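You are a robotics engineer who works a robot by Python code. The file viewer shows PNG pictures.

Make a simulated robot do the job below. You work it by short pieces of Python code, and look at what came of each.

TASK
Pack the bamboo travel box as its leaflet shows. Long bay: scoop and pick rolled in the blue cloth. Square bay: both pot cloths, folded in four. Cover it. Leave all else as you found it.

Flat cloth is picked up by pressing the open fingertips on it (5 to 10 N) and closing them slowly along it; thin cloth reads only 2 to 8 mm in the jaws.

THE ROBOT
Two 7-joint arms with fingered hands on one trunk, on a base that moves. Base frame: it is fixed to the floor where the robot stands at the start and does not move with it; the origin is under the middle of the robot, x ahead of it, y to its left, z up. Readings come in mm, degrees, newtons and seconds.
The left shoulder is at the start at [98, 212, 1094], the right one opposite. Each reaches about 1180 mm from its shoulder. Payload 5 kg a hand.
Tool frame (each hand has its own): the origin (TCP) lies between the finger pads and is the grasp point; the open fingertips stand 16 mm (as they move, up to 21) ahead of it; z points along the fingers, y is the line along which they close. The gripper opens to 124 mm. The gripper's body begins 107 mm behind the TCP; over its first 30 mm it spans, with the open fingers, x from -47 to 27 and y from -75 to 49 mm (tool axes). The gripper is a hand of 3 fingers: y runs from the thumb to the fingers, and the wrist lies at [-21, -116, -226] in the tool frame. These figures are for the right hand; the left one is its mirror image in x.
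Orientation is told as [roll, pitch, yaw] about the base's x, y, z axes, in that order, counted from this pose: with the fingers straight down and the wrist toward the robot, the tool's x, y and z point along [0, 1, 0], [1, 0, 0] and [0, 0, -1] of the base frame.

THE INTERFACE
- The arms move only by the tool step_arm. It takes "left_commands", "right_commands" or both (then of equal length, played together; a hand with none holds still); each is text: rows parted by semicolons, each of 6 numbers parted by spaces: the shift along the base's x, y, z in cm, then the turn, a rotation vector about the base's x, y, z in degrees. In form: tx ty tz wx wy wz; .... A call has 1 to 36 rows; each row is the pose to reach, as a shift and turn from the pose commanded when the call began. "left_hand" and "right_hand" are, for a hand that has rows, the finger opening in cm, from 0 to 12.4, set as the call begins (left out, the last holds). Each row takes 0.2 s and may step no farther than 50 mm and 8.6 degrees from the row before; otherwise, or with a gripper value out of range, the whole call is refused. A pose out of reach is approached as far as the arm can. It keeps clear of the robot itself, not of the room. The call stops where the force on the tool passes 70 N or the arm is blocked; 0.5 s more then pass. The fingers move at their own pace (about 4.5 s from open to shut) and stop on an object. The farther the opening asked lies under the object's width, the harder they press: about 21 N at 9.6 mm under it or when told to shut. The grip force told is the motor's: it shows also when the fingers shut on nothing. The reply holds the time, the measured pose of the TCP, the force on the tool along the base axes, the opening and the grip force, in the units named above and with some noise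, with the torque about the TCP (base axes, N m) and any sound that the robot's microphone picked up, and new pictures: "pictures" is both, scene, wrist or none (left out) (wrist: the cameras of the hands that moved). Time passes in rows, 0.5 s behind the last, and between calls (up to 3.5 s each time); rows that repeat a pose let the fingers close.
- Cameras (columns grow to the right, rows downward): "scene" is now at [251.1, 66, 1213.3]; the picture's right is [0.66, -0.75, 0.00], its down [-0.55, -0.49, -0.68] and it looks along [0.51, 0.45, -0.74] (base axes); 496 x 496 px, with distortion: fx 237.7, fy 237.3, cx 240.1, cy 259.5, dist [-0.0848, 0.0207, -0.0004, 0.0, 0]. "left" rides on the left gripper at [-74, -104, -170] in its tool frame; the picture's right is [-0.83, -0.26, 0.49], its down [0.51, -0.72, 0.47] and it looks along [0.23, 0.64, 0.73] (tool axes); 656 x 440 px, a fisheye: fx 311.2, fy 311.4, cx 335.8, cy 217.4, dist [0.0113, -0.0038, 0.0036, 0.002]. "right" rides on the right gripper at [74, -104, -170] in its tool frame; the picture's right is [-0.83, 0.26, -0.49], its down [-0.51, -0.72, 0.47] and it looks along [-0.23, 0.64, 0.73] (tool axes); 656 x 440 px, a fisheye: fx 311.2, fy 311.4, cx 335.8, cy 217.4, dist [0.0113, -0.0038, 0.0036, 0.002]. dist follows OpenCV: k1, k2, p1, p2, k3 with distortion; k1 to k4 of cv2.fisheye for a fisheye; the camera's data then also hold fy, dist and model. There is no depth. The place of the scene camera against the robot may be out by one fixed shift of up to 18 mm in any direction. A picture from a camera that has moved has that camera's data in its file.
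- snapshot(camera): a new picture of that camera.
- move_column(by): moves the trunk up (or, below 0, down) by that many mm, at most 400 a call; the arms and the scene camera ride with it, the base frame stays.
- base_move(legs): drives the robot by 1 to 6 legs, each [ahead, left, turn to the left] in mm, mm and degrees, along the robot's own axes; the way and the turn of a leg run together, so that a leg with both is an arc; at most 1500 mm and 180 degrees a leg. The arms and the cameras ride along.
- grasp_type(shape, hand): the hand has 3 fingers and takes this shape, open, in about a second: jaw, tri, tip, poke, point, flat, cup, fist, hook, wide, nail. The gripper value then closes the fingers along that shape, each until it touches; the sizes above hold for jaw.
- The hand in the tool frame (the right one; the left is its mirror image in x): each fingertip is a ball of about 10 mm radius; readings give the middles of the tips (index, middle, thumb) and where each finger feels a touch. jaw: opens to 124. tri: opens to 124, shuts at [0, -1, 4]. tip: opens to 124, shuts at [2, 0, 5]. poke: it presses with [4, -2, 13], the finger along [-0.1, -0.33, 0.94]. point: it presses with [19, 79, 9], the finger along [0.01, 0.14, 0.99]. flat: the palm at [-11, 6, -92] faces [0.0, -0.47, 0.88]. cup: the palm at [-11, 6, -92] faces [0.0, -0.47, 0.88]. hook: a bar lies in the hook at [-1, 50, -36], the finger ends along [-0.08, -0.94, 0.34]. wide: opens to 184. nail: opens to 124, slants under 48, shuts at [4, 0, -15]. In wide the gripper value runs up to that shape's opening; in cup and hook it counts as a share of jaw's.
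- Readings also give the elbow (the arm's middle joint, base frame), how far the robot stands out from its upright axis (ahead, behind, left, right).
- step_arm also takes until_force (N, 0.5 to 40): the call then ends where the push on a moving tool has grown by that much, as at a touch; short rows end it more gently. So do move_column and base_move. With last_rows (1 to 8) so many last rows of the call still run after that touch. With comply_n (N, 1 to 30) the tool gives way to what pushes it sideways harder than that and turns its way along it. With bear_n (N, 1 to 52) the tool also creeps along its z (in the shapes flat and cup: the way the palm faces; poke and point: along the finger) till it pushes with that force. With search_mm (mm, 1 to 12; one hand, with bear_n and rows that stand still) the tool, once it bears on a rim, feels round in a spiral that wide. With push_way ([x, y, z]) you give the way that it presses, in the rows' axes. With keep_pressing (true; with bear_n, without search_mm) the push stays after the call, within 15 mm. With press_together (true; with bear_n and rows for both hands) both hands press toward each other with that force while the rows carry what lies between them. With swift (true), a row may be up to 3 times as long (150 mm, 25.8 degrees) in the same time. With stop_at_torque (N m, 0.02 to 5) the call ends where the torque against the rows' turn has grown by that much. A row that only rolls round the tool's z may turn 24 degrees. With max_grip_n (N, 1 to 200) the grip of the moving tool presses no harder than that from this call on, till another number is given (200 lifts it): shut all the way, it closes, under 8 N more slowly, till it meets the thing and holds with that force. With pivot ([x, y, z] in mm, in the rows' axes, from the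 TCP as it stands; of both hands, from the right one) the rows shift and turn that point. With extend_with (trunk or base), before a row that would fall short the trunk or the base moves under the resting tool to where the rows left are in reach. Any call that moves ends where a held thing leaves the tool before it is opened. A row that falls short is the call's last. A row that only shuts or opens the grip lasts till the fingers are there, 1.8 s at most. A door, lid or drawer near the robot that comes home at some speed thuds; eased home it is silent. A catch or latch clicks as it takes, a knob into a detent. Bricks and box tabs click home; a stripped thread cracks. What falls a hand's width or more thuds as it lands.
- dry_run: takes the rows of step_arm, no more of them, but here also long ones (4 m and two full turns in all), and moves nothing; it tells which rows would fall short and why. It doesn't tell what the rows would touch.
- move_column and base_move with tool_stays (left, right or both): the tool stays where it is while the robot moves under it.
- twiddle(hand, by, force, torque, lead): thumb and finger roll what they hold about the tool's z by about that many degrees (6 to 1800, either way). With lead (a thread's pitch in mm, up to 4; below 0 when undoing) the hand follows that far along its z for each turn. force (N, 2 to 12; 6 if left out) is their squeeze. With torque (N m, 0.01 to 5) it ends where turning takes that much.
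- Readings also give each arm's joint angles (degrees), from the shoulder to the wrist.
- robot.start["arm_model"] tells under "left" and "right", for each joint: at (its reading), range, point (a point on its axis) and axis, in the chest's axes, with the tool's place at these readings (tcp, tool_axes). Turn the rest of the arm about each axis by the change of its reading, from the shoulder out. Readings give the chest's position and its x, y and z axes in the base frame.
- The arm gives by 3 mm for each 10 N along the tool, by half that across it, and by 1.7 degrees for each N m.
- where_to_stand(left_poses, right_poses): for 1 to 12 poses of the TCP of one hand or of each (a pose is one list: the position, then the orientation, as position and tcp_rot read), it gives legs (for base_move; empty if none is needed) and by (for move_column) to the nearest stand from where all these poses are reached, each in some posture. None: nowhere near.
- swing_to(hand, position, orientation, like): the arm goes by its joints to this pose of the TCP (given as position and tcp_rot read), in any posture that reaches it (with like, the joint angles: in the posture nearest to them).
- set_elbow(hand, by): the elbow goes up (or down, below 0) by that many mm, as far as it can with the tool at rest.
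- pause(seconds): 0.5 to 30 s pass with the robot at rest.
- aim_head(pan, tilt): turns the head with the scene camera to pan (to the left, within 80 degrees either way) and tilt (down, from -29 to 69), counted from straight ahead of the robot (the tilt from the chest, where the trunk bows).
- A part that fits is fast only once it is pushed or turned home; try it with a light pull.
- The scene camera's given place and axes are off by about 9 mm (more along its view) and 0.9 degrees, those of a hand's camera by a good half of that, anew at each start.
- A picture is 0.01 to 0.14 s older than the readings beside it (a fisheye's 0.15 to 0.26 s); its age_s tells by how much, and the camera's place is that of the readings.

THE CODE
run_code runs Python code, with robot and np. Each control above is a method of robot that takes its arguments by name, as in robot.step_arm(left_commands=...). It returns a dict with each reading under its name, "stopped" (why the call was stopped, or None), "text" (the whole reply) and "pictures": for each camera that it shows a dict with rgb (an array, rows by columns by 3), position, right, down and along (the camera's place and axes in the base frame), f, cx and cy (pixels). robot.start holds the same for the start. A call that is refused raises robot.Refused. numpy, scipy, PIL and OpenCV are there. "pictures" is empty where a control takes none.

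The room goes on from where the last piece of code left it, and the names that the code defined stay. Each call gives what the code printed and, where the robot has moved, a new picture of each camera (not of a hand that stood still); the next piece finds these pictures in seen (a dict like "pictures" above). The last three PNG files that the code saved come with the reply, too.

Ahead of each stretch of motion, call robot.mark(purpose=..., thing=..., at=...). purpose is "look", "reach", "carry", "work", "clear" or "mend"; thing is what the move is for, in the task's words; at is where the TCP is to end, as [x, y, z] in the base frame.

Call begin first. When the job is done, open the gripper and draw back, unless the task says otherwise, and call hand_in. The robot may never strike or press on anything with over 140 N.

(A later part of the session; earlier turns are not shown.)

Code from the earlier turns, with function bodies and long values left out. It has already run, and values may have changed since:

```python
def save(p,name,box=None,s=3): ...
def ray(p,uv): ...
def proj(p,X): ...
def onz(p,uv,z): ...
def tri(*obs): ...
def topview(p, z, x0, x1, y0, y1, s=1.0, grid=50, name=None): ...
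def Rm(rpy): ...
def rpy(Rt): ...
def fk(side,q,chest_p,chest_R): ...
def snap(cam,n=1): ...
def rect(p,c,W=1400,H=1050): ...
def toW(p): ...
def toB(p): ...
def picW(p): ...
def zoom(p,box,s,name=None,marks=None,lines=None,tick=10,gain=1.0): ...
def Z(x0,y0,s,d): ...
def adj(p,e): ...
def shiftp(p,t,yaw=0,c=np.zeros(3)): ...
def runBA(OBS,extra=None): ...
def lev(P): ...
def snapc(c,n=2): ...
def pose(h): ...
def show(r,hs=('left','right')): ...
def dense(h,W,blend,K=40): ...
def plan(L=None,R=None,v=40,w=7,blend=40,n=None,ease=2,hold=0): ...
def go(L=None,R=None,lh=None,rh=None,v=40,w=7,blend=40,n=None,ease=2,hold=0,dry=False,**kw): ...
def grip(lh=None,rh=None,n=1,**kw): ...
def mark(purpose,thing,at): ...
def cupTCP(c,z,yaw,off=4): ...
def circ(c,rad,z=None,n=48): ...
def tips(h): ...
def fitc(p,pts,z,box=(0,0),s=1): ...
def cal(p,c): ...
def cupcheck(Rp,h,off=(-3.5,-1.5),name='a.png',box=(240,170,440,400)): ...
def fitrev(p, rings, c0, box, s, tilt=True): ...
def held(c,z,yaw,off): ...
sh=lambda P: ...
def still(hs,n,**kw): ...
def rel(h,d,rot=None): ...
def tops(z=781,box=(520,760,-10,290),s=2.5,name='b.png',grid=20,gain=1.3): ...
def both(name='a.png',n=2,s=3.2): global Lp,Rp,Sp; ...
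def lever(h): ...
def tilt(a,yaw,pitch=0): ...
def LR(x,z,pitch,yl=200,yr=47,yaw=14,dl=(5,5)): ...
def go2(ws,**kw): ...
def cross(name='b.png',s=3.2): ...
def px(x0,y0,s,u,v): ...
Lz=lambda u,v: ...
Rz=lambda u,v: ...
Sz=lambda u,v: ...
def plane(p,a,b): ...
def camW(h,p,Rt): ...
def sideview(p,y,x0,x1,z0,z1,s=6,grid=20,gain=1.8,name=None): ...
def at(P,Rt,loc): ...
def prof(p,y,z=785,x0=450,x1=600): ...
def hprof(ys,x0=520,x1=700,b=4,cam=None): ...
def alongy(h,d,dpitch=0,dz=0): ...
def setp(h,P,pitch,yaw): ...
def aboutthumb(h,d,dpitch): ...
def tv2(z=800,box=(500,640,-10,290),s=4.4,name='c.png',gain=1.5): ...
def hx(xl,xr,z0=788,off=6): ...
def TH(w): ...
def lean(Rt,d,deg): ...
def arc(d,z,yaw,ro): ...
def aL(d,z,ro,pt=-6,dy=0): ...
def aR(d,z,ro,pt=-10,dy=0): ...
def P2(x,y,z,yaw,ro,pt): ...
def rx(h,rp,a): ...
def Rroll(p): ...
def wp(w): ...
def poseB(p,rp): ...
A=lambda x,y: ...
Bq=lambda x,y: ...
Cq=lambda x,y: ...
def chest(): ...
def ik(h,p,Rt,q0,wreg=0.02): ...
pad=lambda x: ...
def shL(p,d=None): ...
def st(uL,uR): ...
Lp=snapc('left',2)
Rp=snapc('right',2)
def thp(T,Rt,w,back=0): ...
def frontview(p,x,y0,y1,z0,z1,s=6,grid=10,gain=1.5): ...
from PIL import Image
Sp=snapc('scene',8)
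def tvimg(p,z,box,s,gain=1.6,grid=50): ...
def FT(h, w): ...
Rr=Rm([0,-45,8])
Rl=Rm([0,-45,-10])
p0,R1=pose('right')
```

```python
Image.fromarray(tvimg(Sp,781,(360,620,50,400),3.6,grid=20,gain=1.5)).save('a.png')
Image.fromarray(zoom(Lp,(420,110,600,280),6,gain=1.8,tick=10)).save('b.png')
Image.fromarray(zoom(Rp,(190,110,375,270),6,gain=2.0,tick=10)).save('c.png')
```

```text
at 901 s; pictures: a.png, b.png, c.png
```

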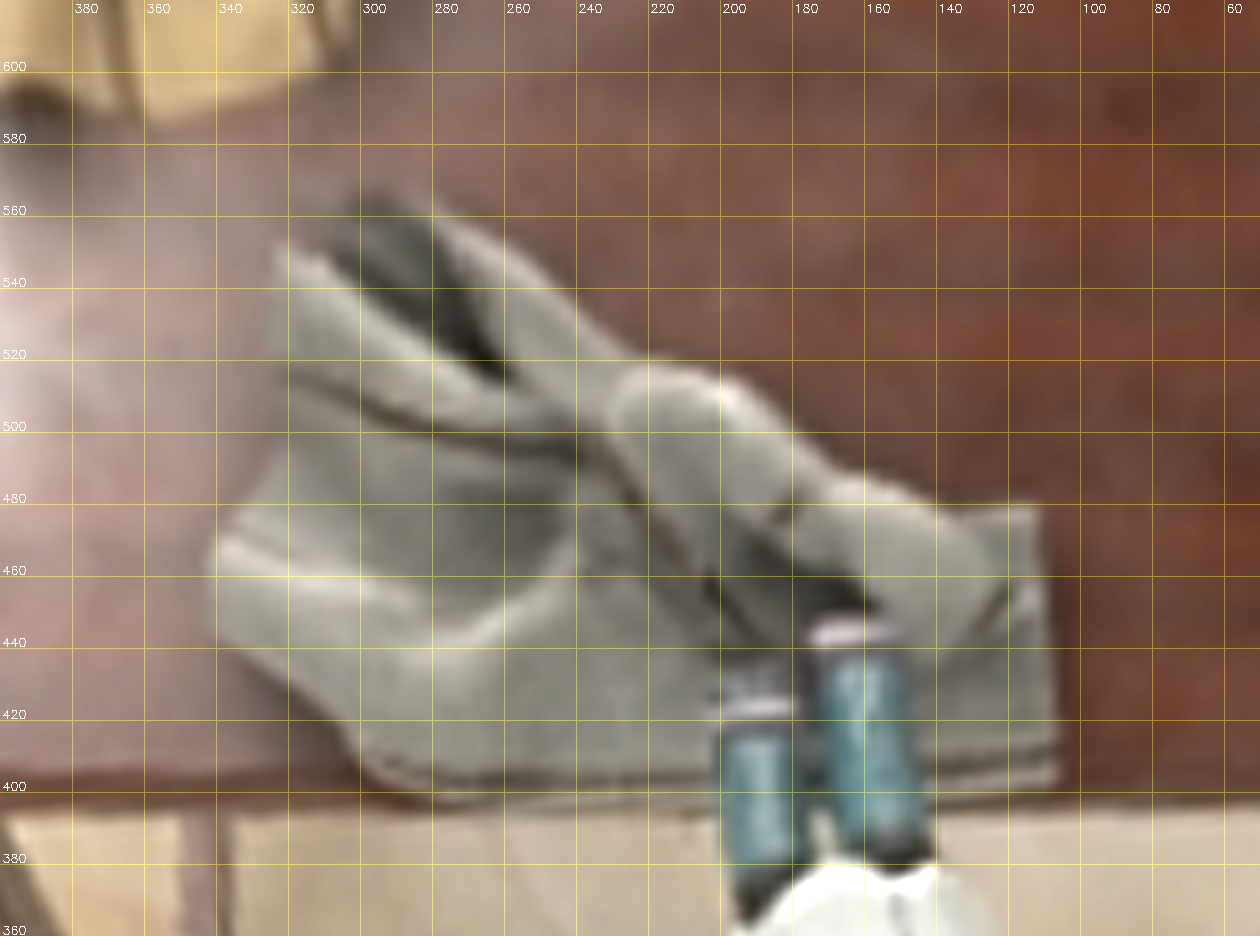

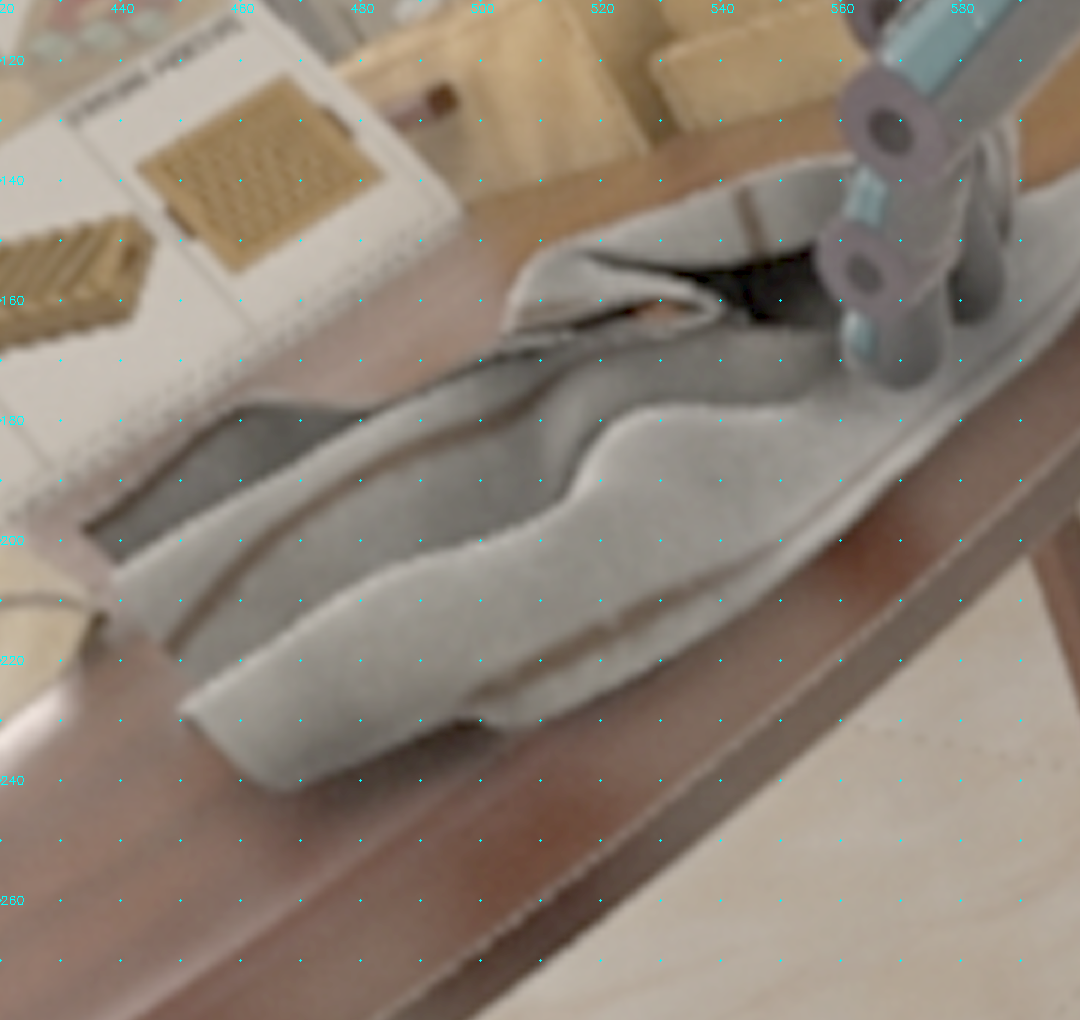

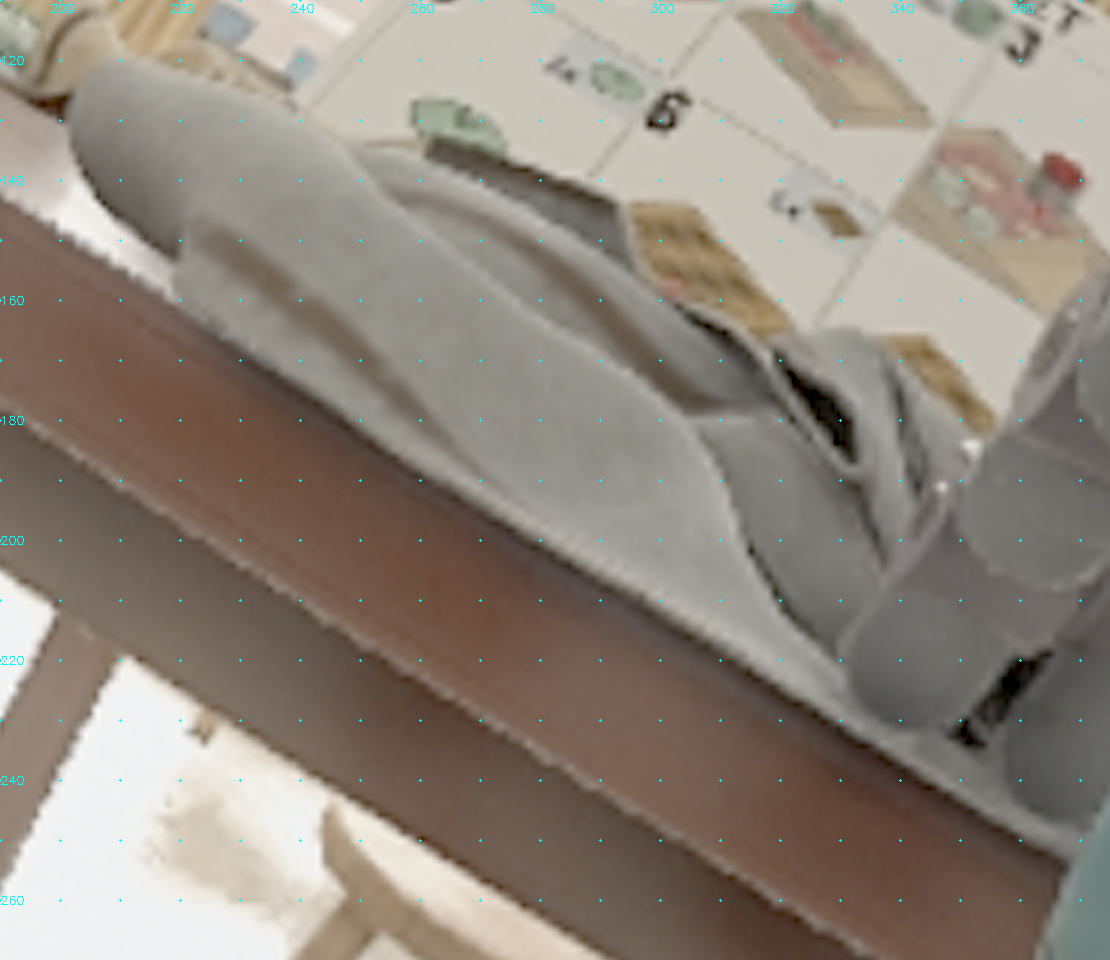

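```python
pR=at(np.array([423,118,793.]),Rr,FT('right',70))[0]
pL=at(np.array([429,268,799.]),Rl,FT('left',70))[0]
p0,_=pose('right'); print(pR,pL)
WR=[(p0+[0,0,14],Rr),(pR+[-4,0,14],Rr),(pR,Rr)]
WL=[(pL+[-15,30,45],Rl),(pL,Rl)]
mark('reach','grey pot cloth',pR)
r=go(L=WL,R=WR,lh=70,rh=70,v=30,blend=10)
print(tips('right'),tips('left'))
both('a.png',3)
Image.fromarray(tvimg(Sp,781,(340,600,50,400),3.6,grid=20,gain=1.5)).save('b.png')
```

```text
[387.5 116.5 764.7] [393.6 270.7 770.7]
L p [394.  270.4 771.4] rpy [  0.2 -45.2  -9.8] F [1.  0.4 0.9] T [  1.  18. -17.] w 68.0 g 0.1 elb [-249.  487.  921.]
R p [386.6 115.5 763.1] rpy [  0.2 -44.5   7.9] F [ 0.9 -1.3 -1.1] T [ 10. -11.  29.] w 69.8 g 0.1 elb [-158. -238.  951.]
t 905.4 stopped: None ["left joints allow a turn about the tool's z of: [310.0, -10.0]", "right joints allow a turn about the tool's z of: [60.0, -310.0]"]
[[419.7 129.2 790.6]
 [423.9 105.8 791.3]
 [356.4 111.3 728.3]] [[427.  255.9 799.9]
 [431.6 280.1 800.3]
 [364.9 275.7 737.1]]
at 905 s; pictures: scene, right, left, a.png, b.png
```

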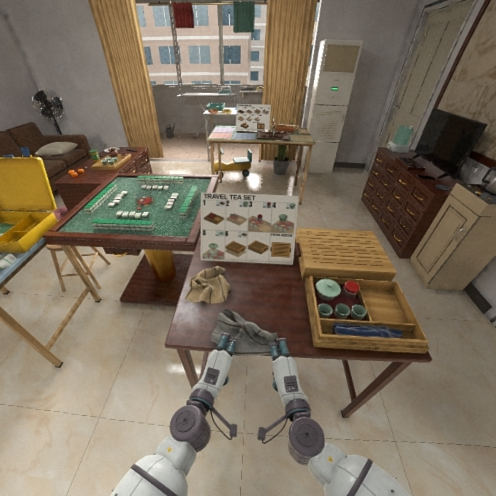

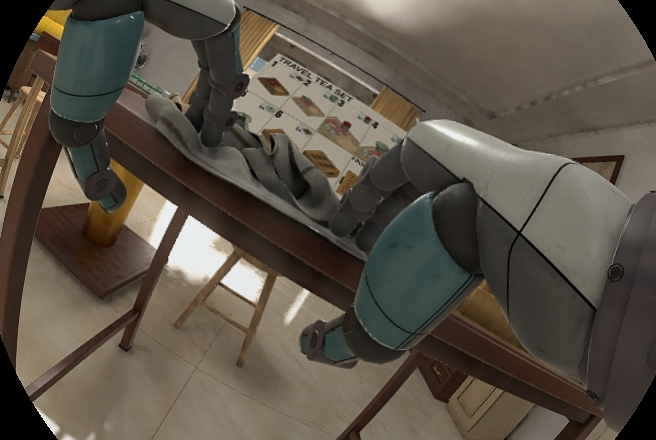

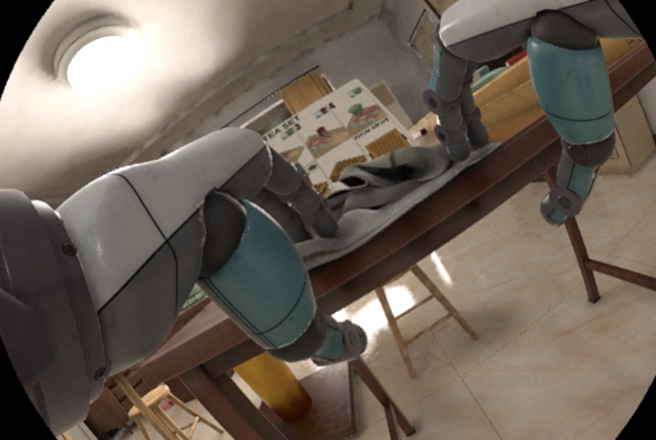

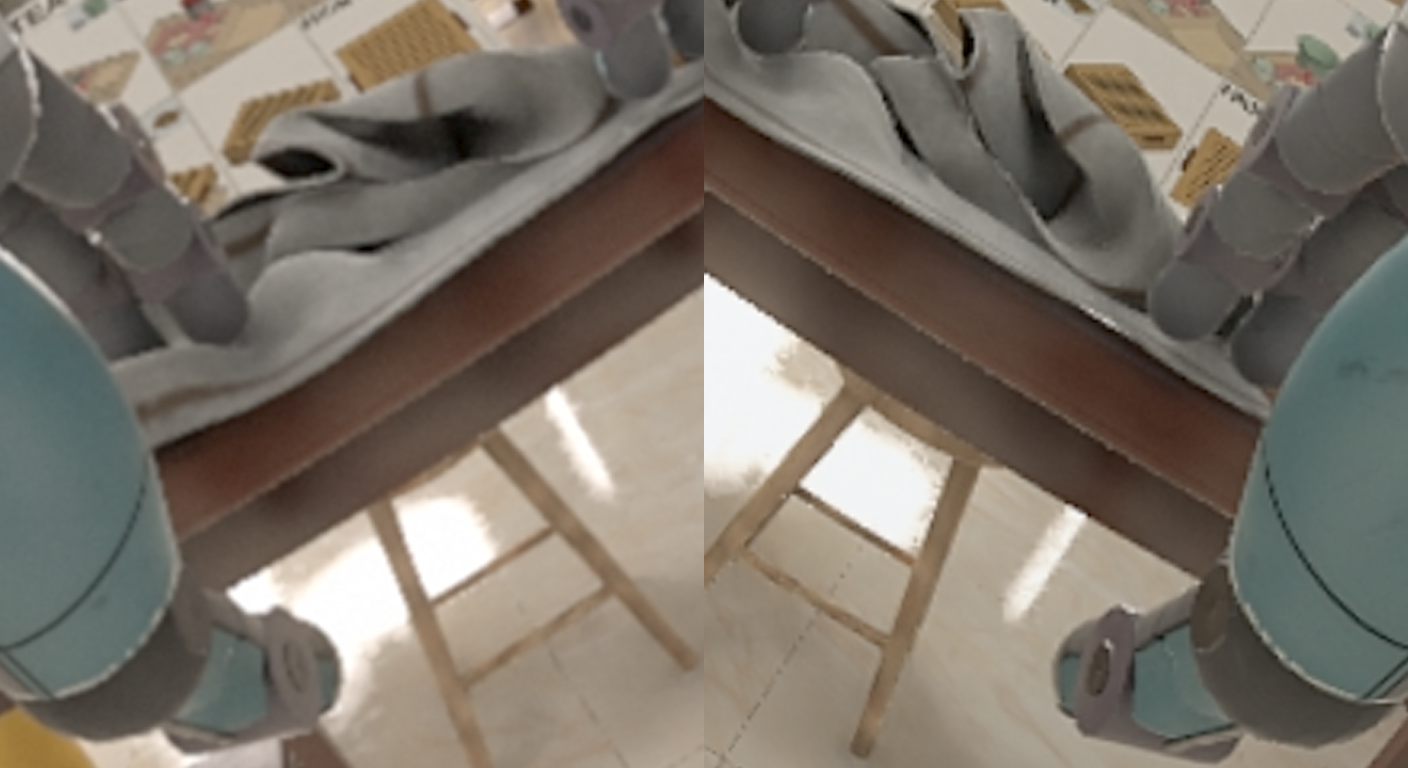

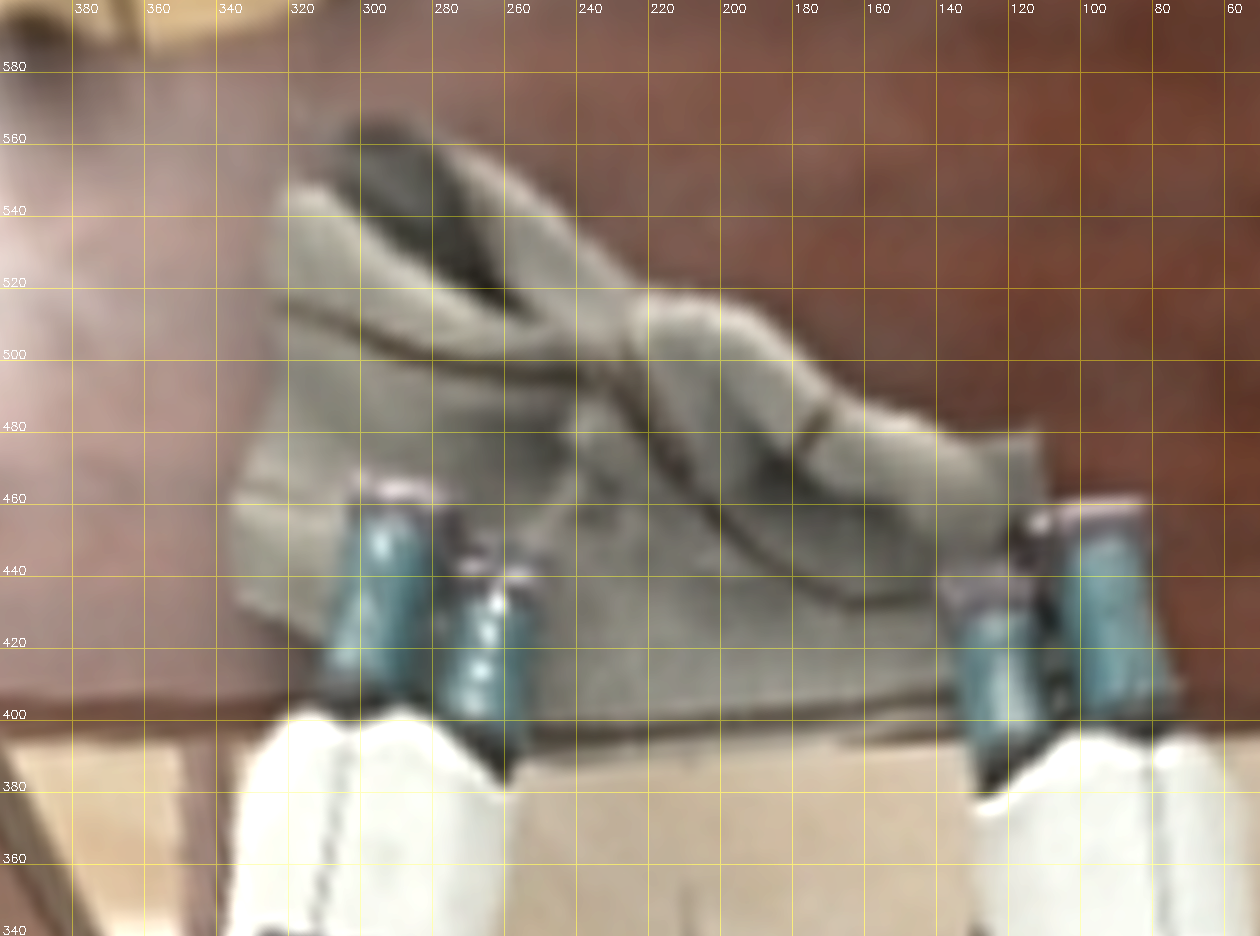

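```python
pr,_=pose('right'); pl,_=pose('left')
mark('work','grey pot cloth',pr+[-19,0,-2])
r=go(L=[(pl+[0,0,-4],Rl)],R=[(pr+[0,0,-2],Rr)],n=2,ease=0,hold=1,bear_n=2.5,push_way=[0,0,-1])
pr,_=pose('right'); pl,_=pose('left')
r=go(L=[(pl+[-9,0,0],Rl)],R=[(pr+[-19,0,0],Rr)],n=4,ease=1,bear_n=2.5,push_way=[0,0,-1])
print(tips('right'),tips('left'))
both('a.png',3)
Image.fromarray(tvimg(Sp,781,(340,600,50,400),3.6,grid=20,gain=1.5)).save('b.png')
Image.fromarray(np.hstack([zoom(Lp,(400,90,540,210),5,gain=1.8,tick=10),zoom(Rp,(130,80,270,200),5,gain=2.2,tick=10)])).save('c.png')
```

```text
L p [393.2 270.8 767.9] rpy [ -0.7 -44.8  -9.7] F [0.8 0.2 0.9] T [  3.  20. -13.] w 68.0 g 0.0 elb [-247.  492.  921.]
R p [386.3 115.5 759.6] rpy [ -0.5 -45.3   8.4] F [ 0.3 -0.9  3.3] T [ 10. -26.  30.] w 70.8 g 0.0 elb [-159. -235.  950.]
t 906.4 stopped: None ["left joints allow a turn about the tool's z of: [310.0, -10.0]", "right joints allow a turn about the tool's z of: [60.0, -310.0]"]
L p [384.9 270.6 766.4] rpy [  0.2 -45.2 -10.3] F [1.1 0.1 1. ] T [  4.  24. -13.] w 68.0 g 0.0 elb [-262.  474.  923.]
R p [368.1 116.  760.6] rpy [  0.2 -45.1   7.5] F [ 1.7 -1.8  4.1] T [  7. -25.  22.] w 69.8 g 0.0 elb [-174. -237.  953.]
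t 907.9 stopped: None ["left joints allow a turn about the tool's z of: [310.0, 0.0]", "right joints allow a turn about the tool's z of: [60.0, -300.0]"]
[[400.9 129.6 787.8]
 [404.  106.3 789.5]
 [338.3 112.1 725.5]] [[418.3 256.7 794.5]
 [422.5 280.  795.3]
 [355.8 276.1 732.1]]
at 908 s; pictures: scene, right, left, a.png, b.png, c.png
```

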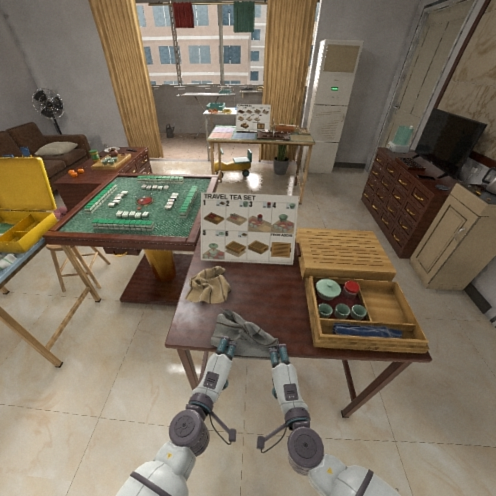

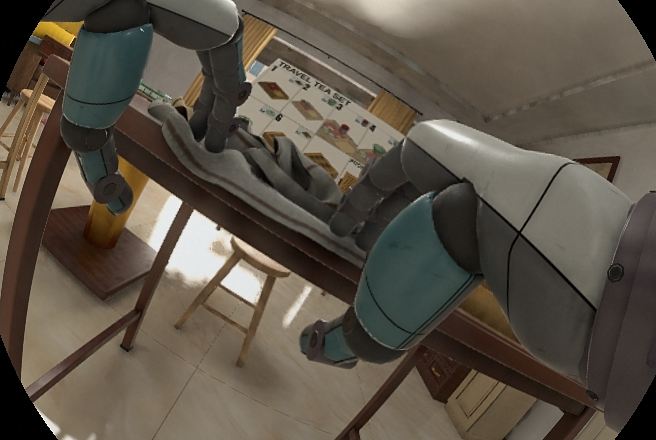

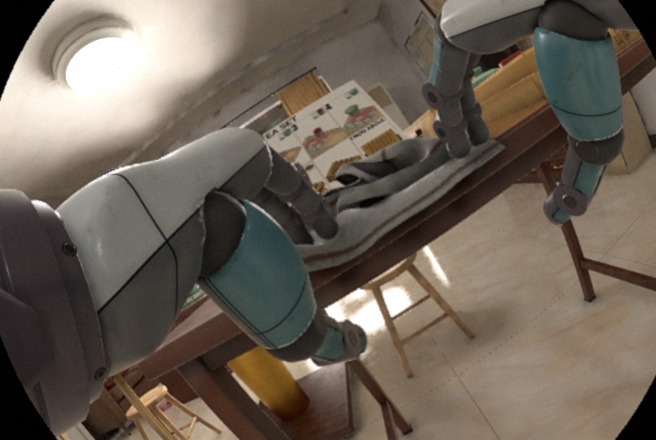

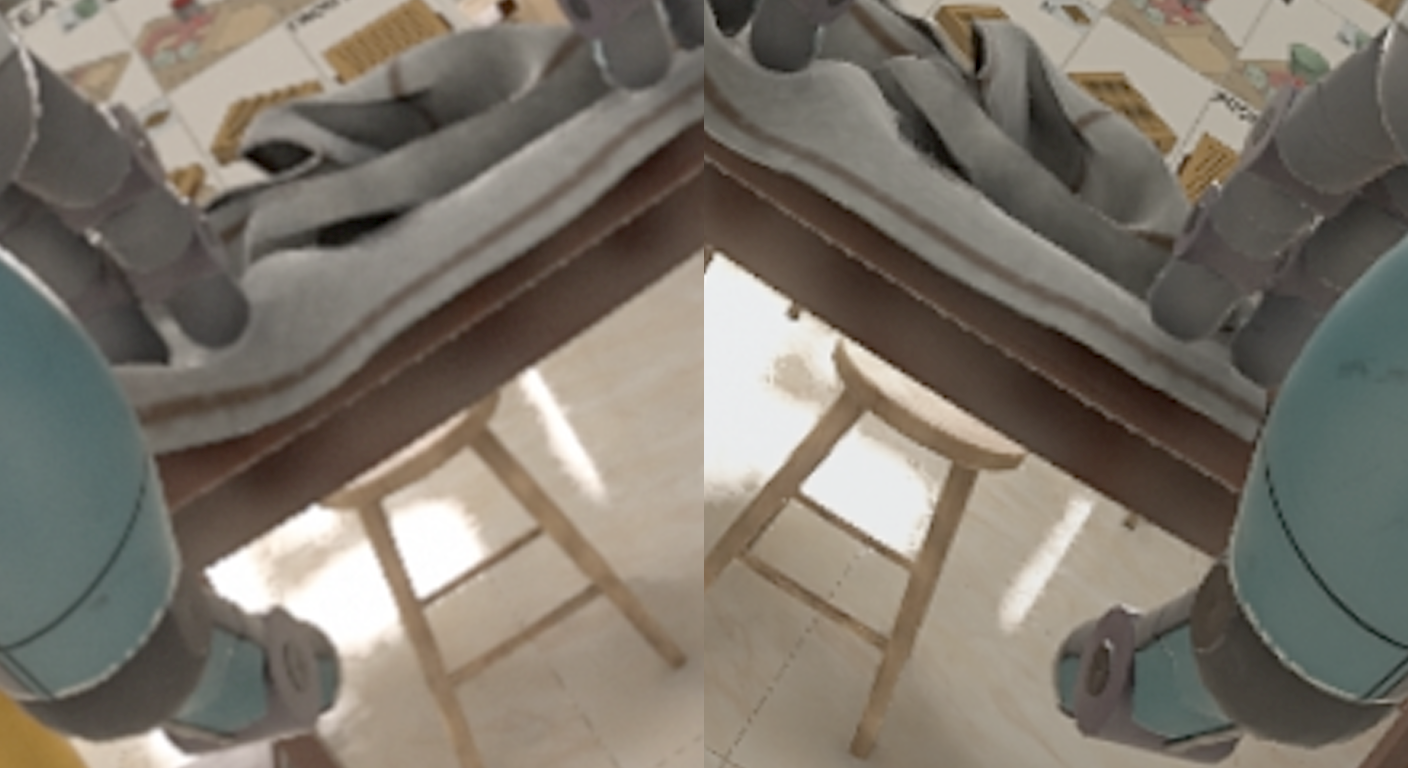

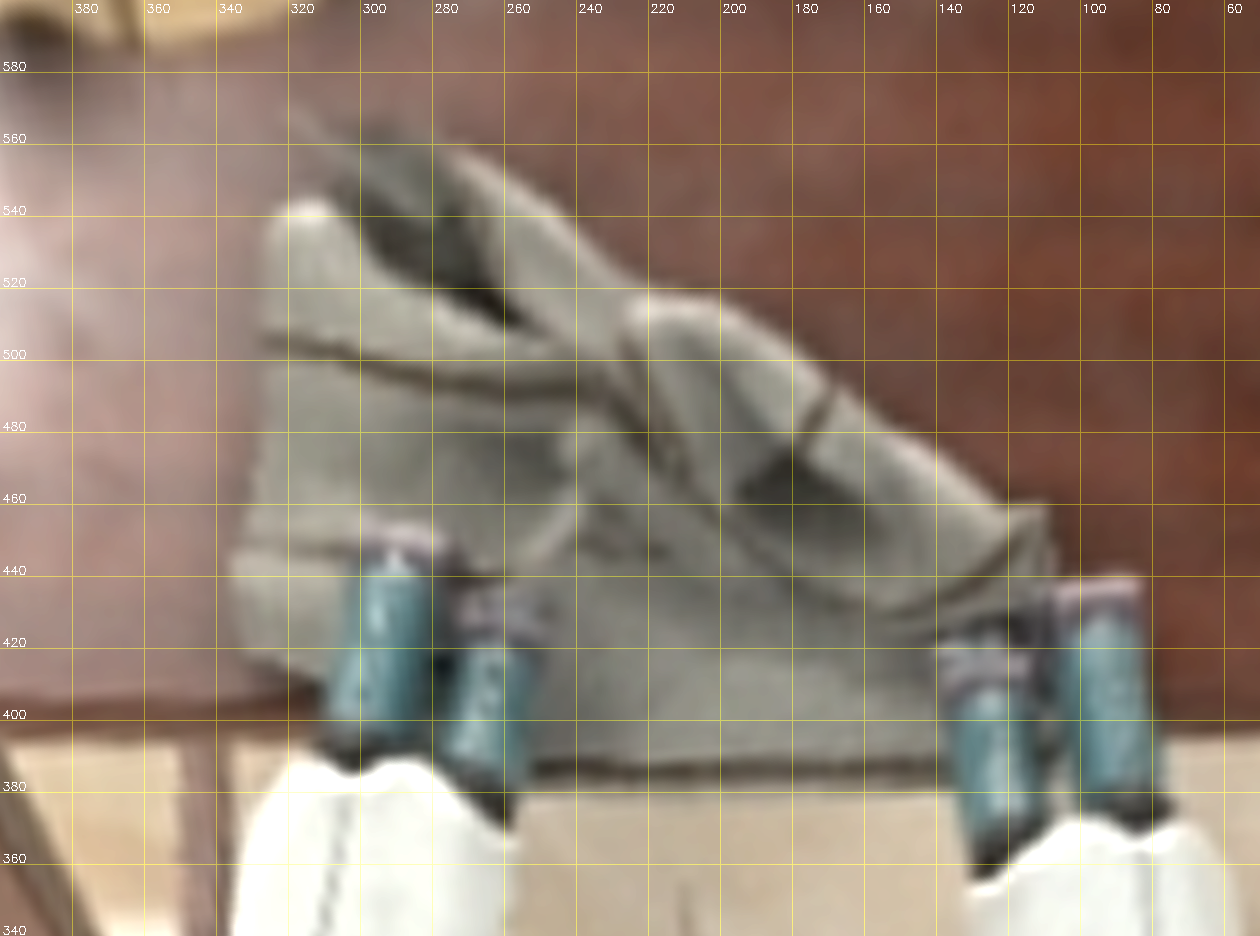

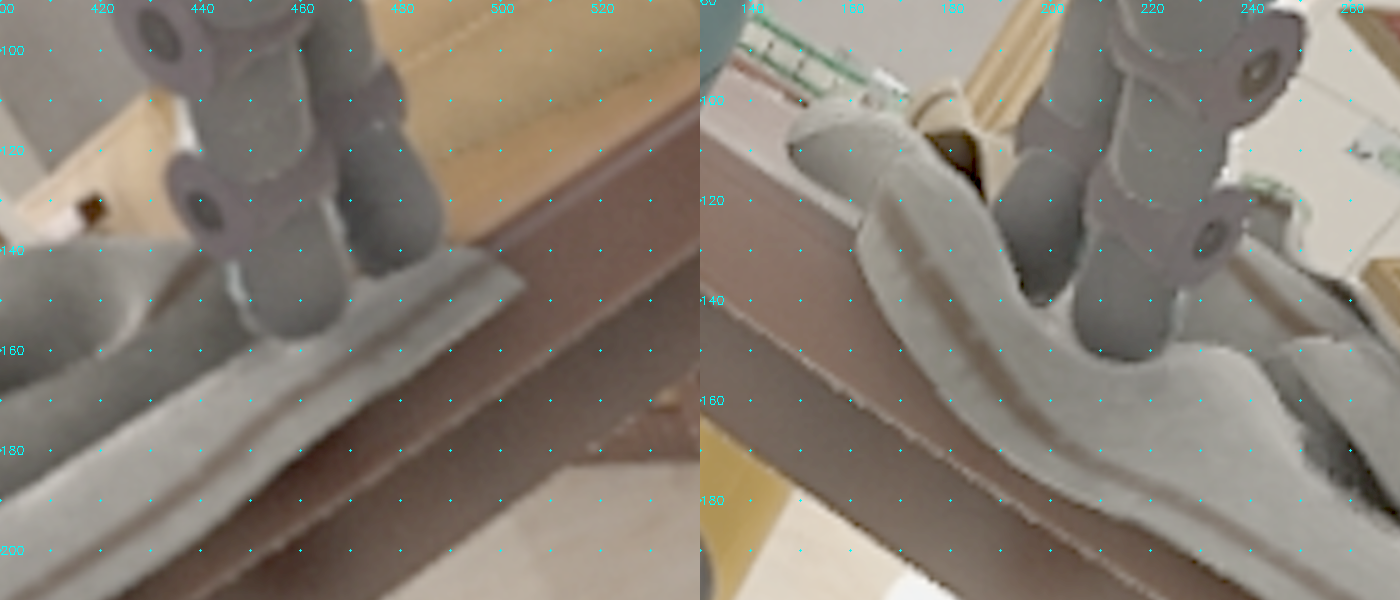

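```python
def onx(p,uv,x):
    o=np.array(p['position'] if False else ray(p,uv)[0]); d=ray(p,uv)[1]
    return o+d*(x-o[0])/d[0]
print(ray(Lp,(458,147)))
print('R index seen by L',proj(Lp,tips('right')[0]),'obs (458.5,147)', 'middle',proj(Lp,tips('right')[1]),'obs (479,136)')
print('L index seen by R',proj(Rp,tips('left')[0]),'obs (215,142)')
for x in (372,378,384): print(x,'A',onx(Lp,(504.5,147),x),'hem by R index',onx(Lp,(463,174),x))
for x in (368,374,380): print(x,'hem by L',onx(Rp,(181,168),x),onx(Rp,(200,180),x),onx(Rp,(162,130),x+10))
```

```text
[ 0.9 -0.4 -0.1]
R index seen by L [469.7 147.4] obs (458.5,147) middle [488.6 132.2] obs (479,136)
L index seen by R [216.9 137. ] obs (215,142)
Traceback (most recent call last):
  File "code341", line 7, in <module>
    for x in (372,378,384): print(x,'A',onx(Lp,(504.5,147),x),'hem by R index',onx(Lp,(463,174),x))
                                        ~~~^^^^^^^^^^^^^^^^^^
  File "code341", line 3, in onx
    return o+d*(x-o[0])/d[0]
                  ~^^^
IndexError: too many indices for array: array is 0-dimensional, but 1 were indexed
at 908 s; pictures: none, as the robot has not moved
```

```python
def campos(p): return toW(np.array(p['position']))
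def onx(p,uv,x):
    o=campos(p); d=ray(p,uv)
    return o+d*(x-o[0])/d[0]
print(campos(Lp),campos(Rp), onz(Lp,(400,300),780), campos(Lp)+ray(Lp,(400,300))*(780-campos(Lp)[2])/ray(Lp,(400,300))[2])
print('index on L ray',[onx(Lp,(458.5,147),x) for x in (401,406)], onx(Lp,(479,136),409))
for x in (372,378,384): print(x,'A',onx(Lp,(504.5,147),x),'hem by R index',onx(Lp,(463,174),x))
for x in (368,374,380): print(x,'hem by L',onx(Rp,(181,168),x),onx(Rp,(200,180),x),onx(Rp,(162,130),x+10))
print('Lindex on R ray',onx(Rp,(215,142),412))
```

```text
[ 892.5 -643.7  811.2] [ 959.1 -673.2  804.4] [252.  233.8 780. ] [ 967.  -642.2  780. ]
index on L ray [array([ 401. , -435.6,  852. ]), array([ 406. , -437.7,  851.5])] [ 409.  -395.2  854.3]
372 A [ 372.  -339.7  900.2] hem by R index [ 372.  -442.1  898.7]
378 A [ 378.  -343.2  899.2] hem by R index [ 378.  -444.4  897.7]
384 A [ 384.  -346.7  898.1] hem by R index [ 384.  -446.7  896.7]
368 hem by L [ 368.  -928.5  917.8] [ 368.  -879.1  916.8] [  378.  -1005.8   873.1]
374 hem by L [ 374.  -925.9  916.6] [ 374.  -877.   915.6] [  384.  -1002.4   872.4]
380 hem by L [ 380.  -923.4  915.5] [ 380.  -874.9  914.5] [ 390.  -999.   871.6]
Lindex on R ray [ 412.  -875.5  835. ]
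at 908 s; pictures: none, as the robot has not moved
```

```python
def campos(p): return np.array(p['position'])
print(campos(Lp),campos(Rp))
print('index on L ray',[onx(Lp,(458.5,147),x) for x in (401,406)], onx(Lp,(479,136),409))
for x in (372,378,384): print(x,'A',onx(Lp,(504.5,147),x),'hem by R index',onx(Lp,(463,174),x))
for x in (368,374,380): print(x,'hem by L',onx(Rp,(181,168),x),onx(Rp,(200,180),x),onx(Rp,(162,130),x+10))
print('Lindex on R ray',onx(Rp,(215,142),412))
```

```text
[177.4 232.3 811.2] [162.2 161.  804.4]
index on L ray [array([401. , 137.6, 792.7]), array([406. , 135.5, 792.3])] [409.  113.2 790.6]
372 A [372.  118.6 777.9] hem by R index [372.  156.9 778.5]
378 A [378.  115.1 776.9] hem by R index [378.  154.6 777.5]
384 A [384.  111.6 775.9] hem by R index [384.  152.3 776.5]
368 hem by L [368.  250.  764.9] [368.  232.7 765.3] [378.  284.6 778.9]
374 hem by L [374.  252.5 763.8] [374.  234.8 764.1] [384.  288.  778.2]
380 hem by L [380.  255.1 762.6] [380.  236.9 763. ] [390.  291.5 777.5]
Lindex on R ray [412.  253.4 790.4]
at 908 s; pictures: none, as the robot has not moved
```

```python
pr,_=pose('right'); pl,_=pose('left')
tR=thp(np.array([386.5,122,755.]),Rr,34); tL=thp(np.array([392.5,254,754.]),Rl,44)
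print(tR[0],tL[0])
mark('reach','grey pot cloth',tR[0])
r=go(L=[(pl+[0,-3,9],Rl),tL],R=[(pr+[0,0,9],Rr),tR],lh=44,rh=34,n=7,ease=1,blend=8)
print(tips('right'),tips('left'))
both('a.png',3)
Image.fromarray(np.hstack([zoom(Lp,(400,90,560,230),4.4,gain=1.8,tick=10),zoom(Rp,(110,80,270,220),4.4,gain=2.2,tick=10)])).save('c.png')
```

```text
[403.4 124.4 777.5] [412.8 250.4 780. ]
L p [413.3 250.1 781.1] rpy [  0.1 -44.8 -10.2] F [1.1 0.6 1.3] T [  0.  26. -21.] w 44.9 g 0.1 elb [-216.  505.  915.]
R p [403.8 123.9 776.6] rpy [  0.3 -44.8   7.7] F [ 1.2 -0.9 -0.9] T [ 8. -9. 24.] w 35.9 g 4.4 elb [-146. -229.  946.]
t 910.0 stopped: None ["left joints allow a turn about the tool's z of: [310.0, -10.0]", "right joints allow a turn about the tool's z of: [60.0, -310.0]"]
[[421.5 135.1 790.4]
 [430.  111.7 794.5]
 [388.8 124.2 758. ]] [[437.2 237.4 799.8]
 [442.7 260.9 801. ]
 [392.1 254.5 756.3]]
at 911 s; pictures: scene, right, left, a.png, c.png
```

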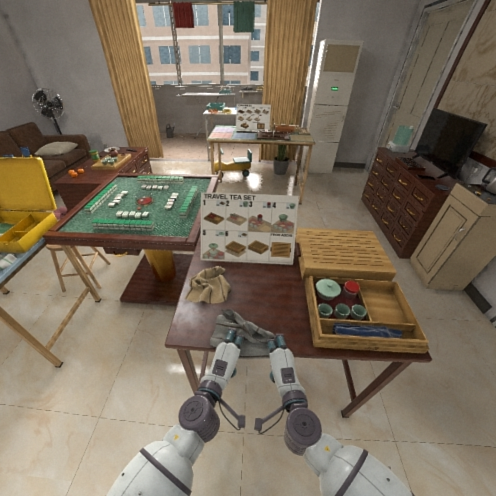

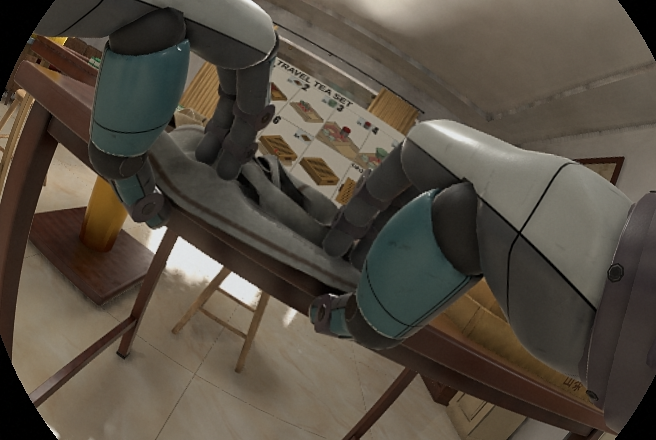

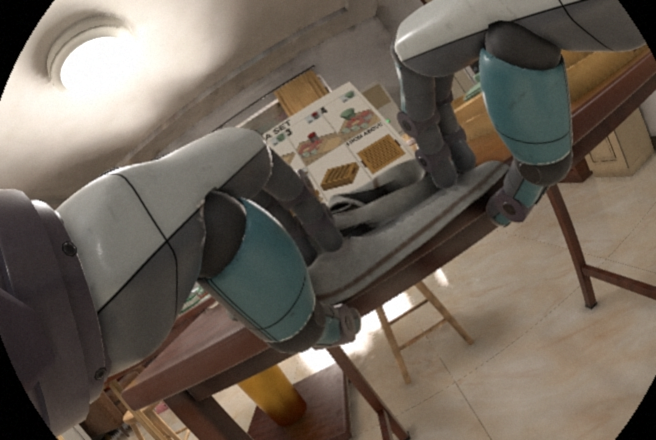

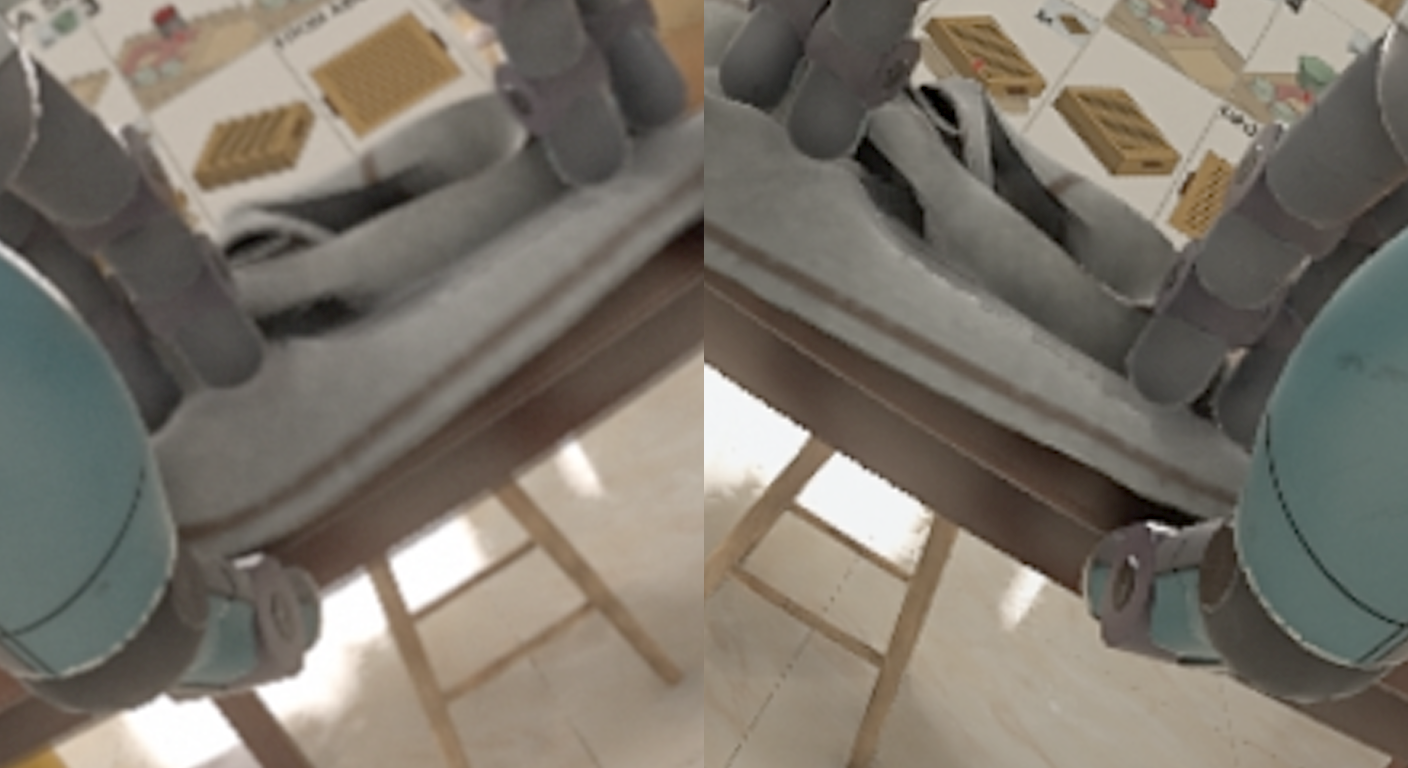

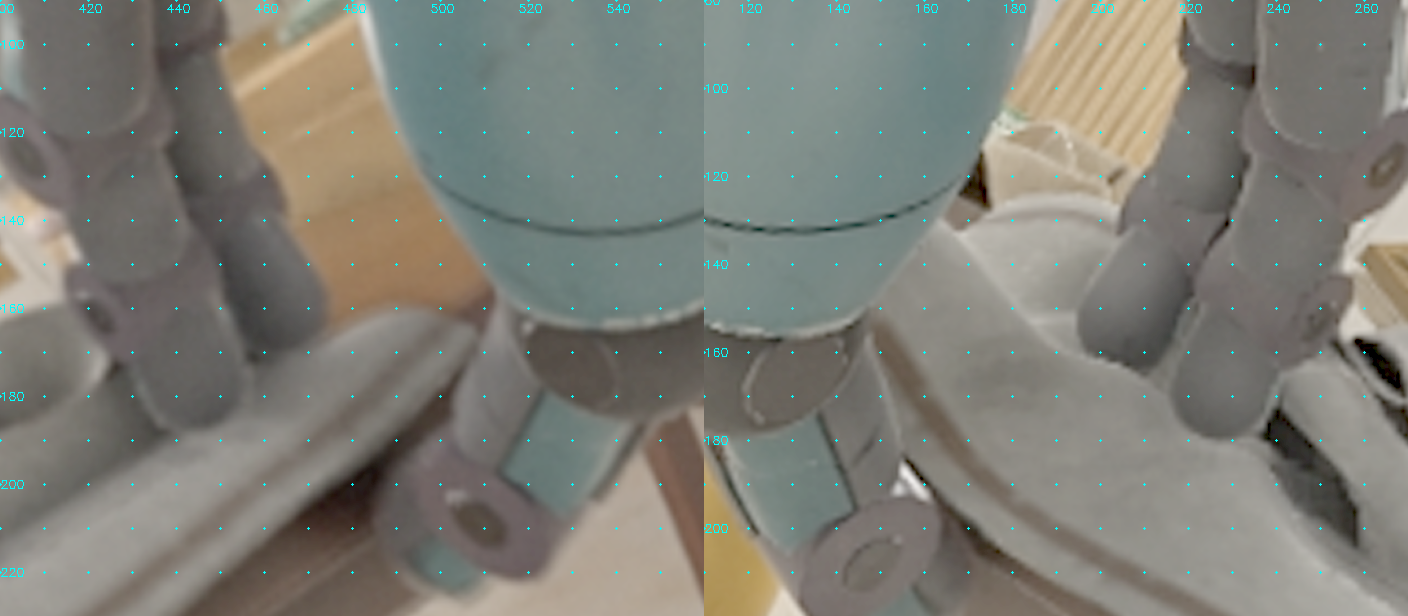

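```python
pr,_=pose('right'); pl,_=pose('left')
mark('reach','grey pot cloth',[392,122,792])
WR=[([402,124,786],Rr),([397,123.3,791],Rr),([392,122.5,792],Rr)]
WL=[([410,250.8,791],Rl),([404,252,795],Rl),([398,253,796],Rl)]
WR=[(np.array(a,float),b) for a,b in WR]; WL=[(np.array(a,float),b) for a,b in WL]
r=go(L=WL,R=WR,lh=0,rh=0,n=7,ease=0.5,hold=3,blend=4,max_grip_n=16)
print(tips('right'),tips('left'))
both('a.png',3)
Image.fromarray(np.hstack([zoom(Lp,(400,90,560,230),4.4,gain=1.8,tick=10),zoom(Rp,(110,80,270,220),4.4,gain=2.2,tick=10)])).save('c.png')
```

```text
L p [397.3 253.  796.8] rpy [  0.3 -45.2  -9.9] F [0.6 0.1 4.3] T [  4.  19. -16.] w 2.4 g 16.0 elb [-232.  509.  920.]
R p [390.8 123.2 791.4] rpy [ -0.5 -44.7   8.7] F [ 1.6 -1.   1. ] T [ 6. -8. 35.] w 0.0 g 15.9 elb [-155. -239.  951.]
t 913.0 stopped: None ["left joints allow a turn about the tool's z of: [310.0, -10.0]", "right joints allow a turn about the tool's z of: [60.0, -310.0]"]
[[394.6 133.3 789.7]
 [398.5 109.6 789.8]
 [384.7 121.6 778.2]] [[397.4 246.  794.4]
 [401.8 267.6 793.4]
 [385.9 255.4 782.6]]
at 913 s; pictures: scene, right, left, a.png, c.png
```

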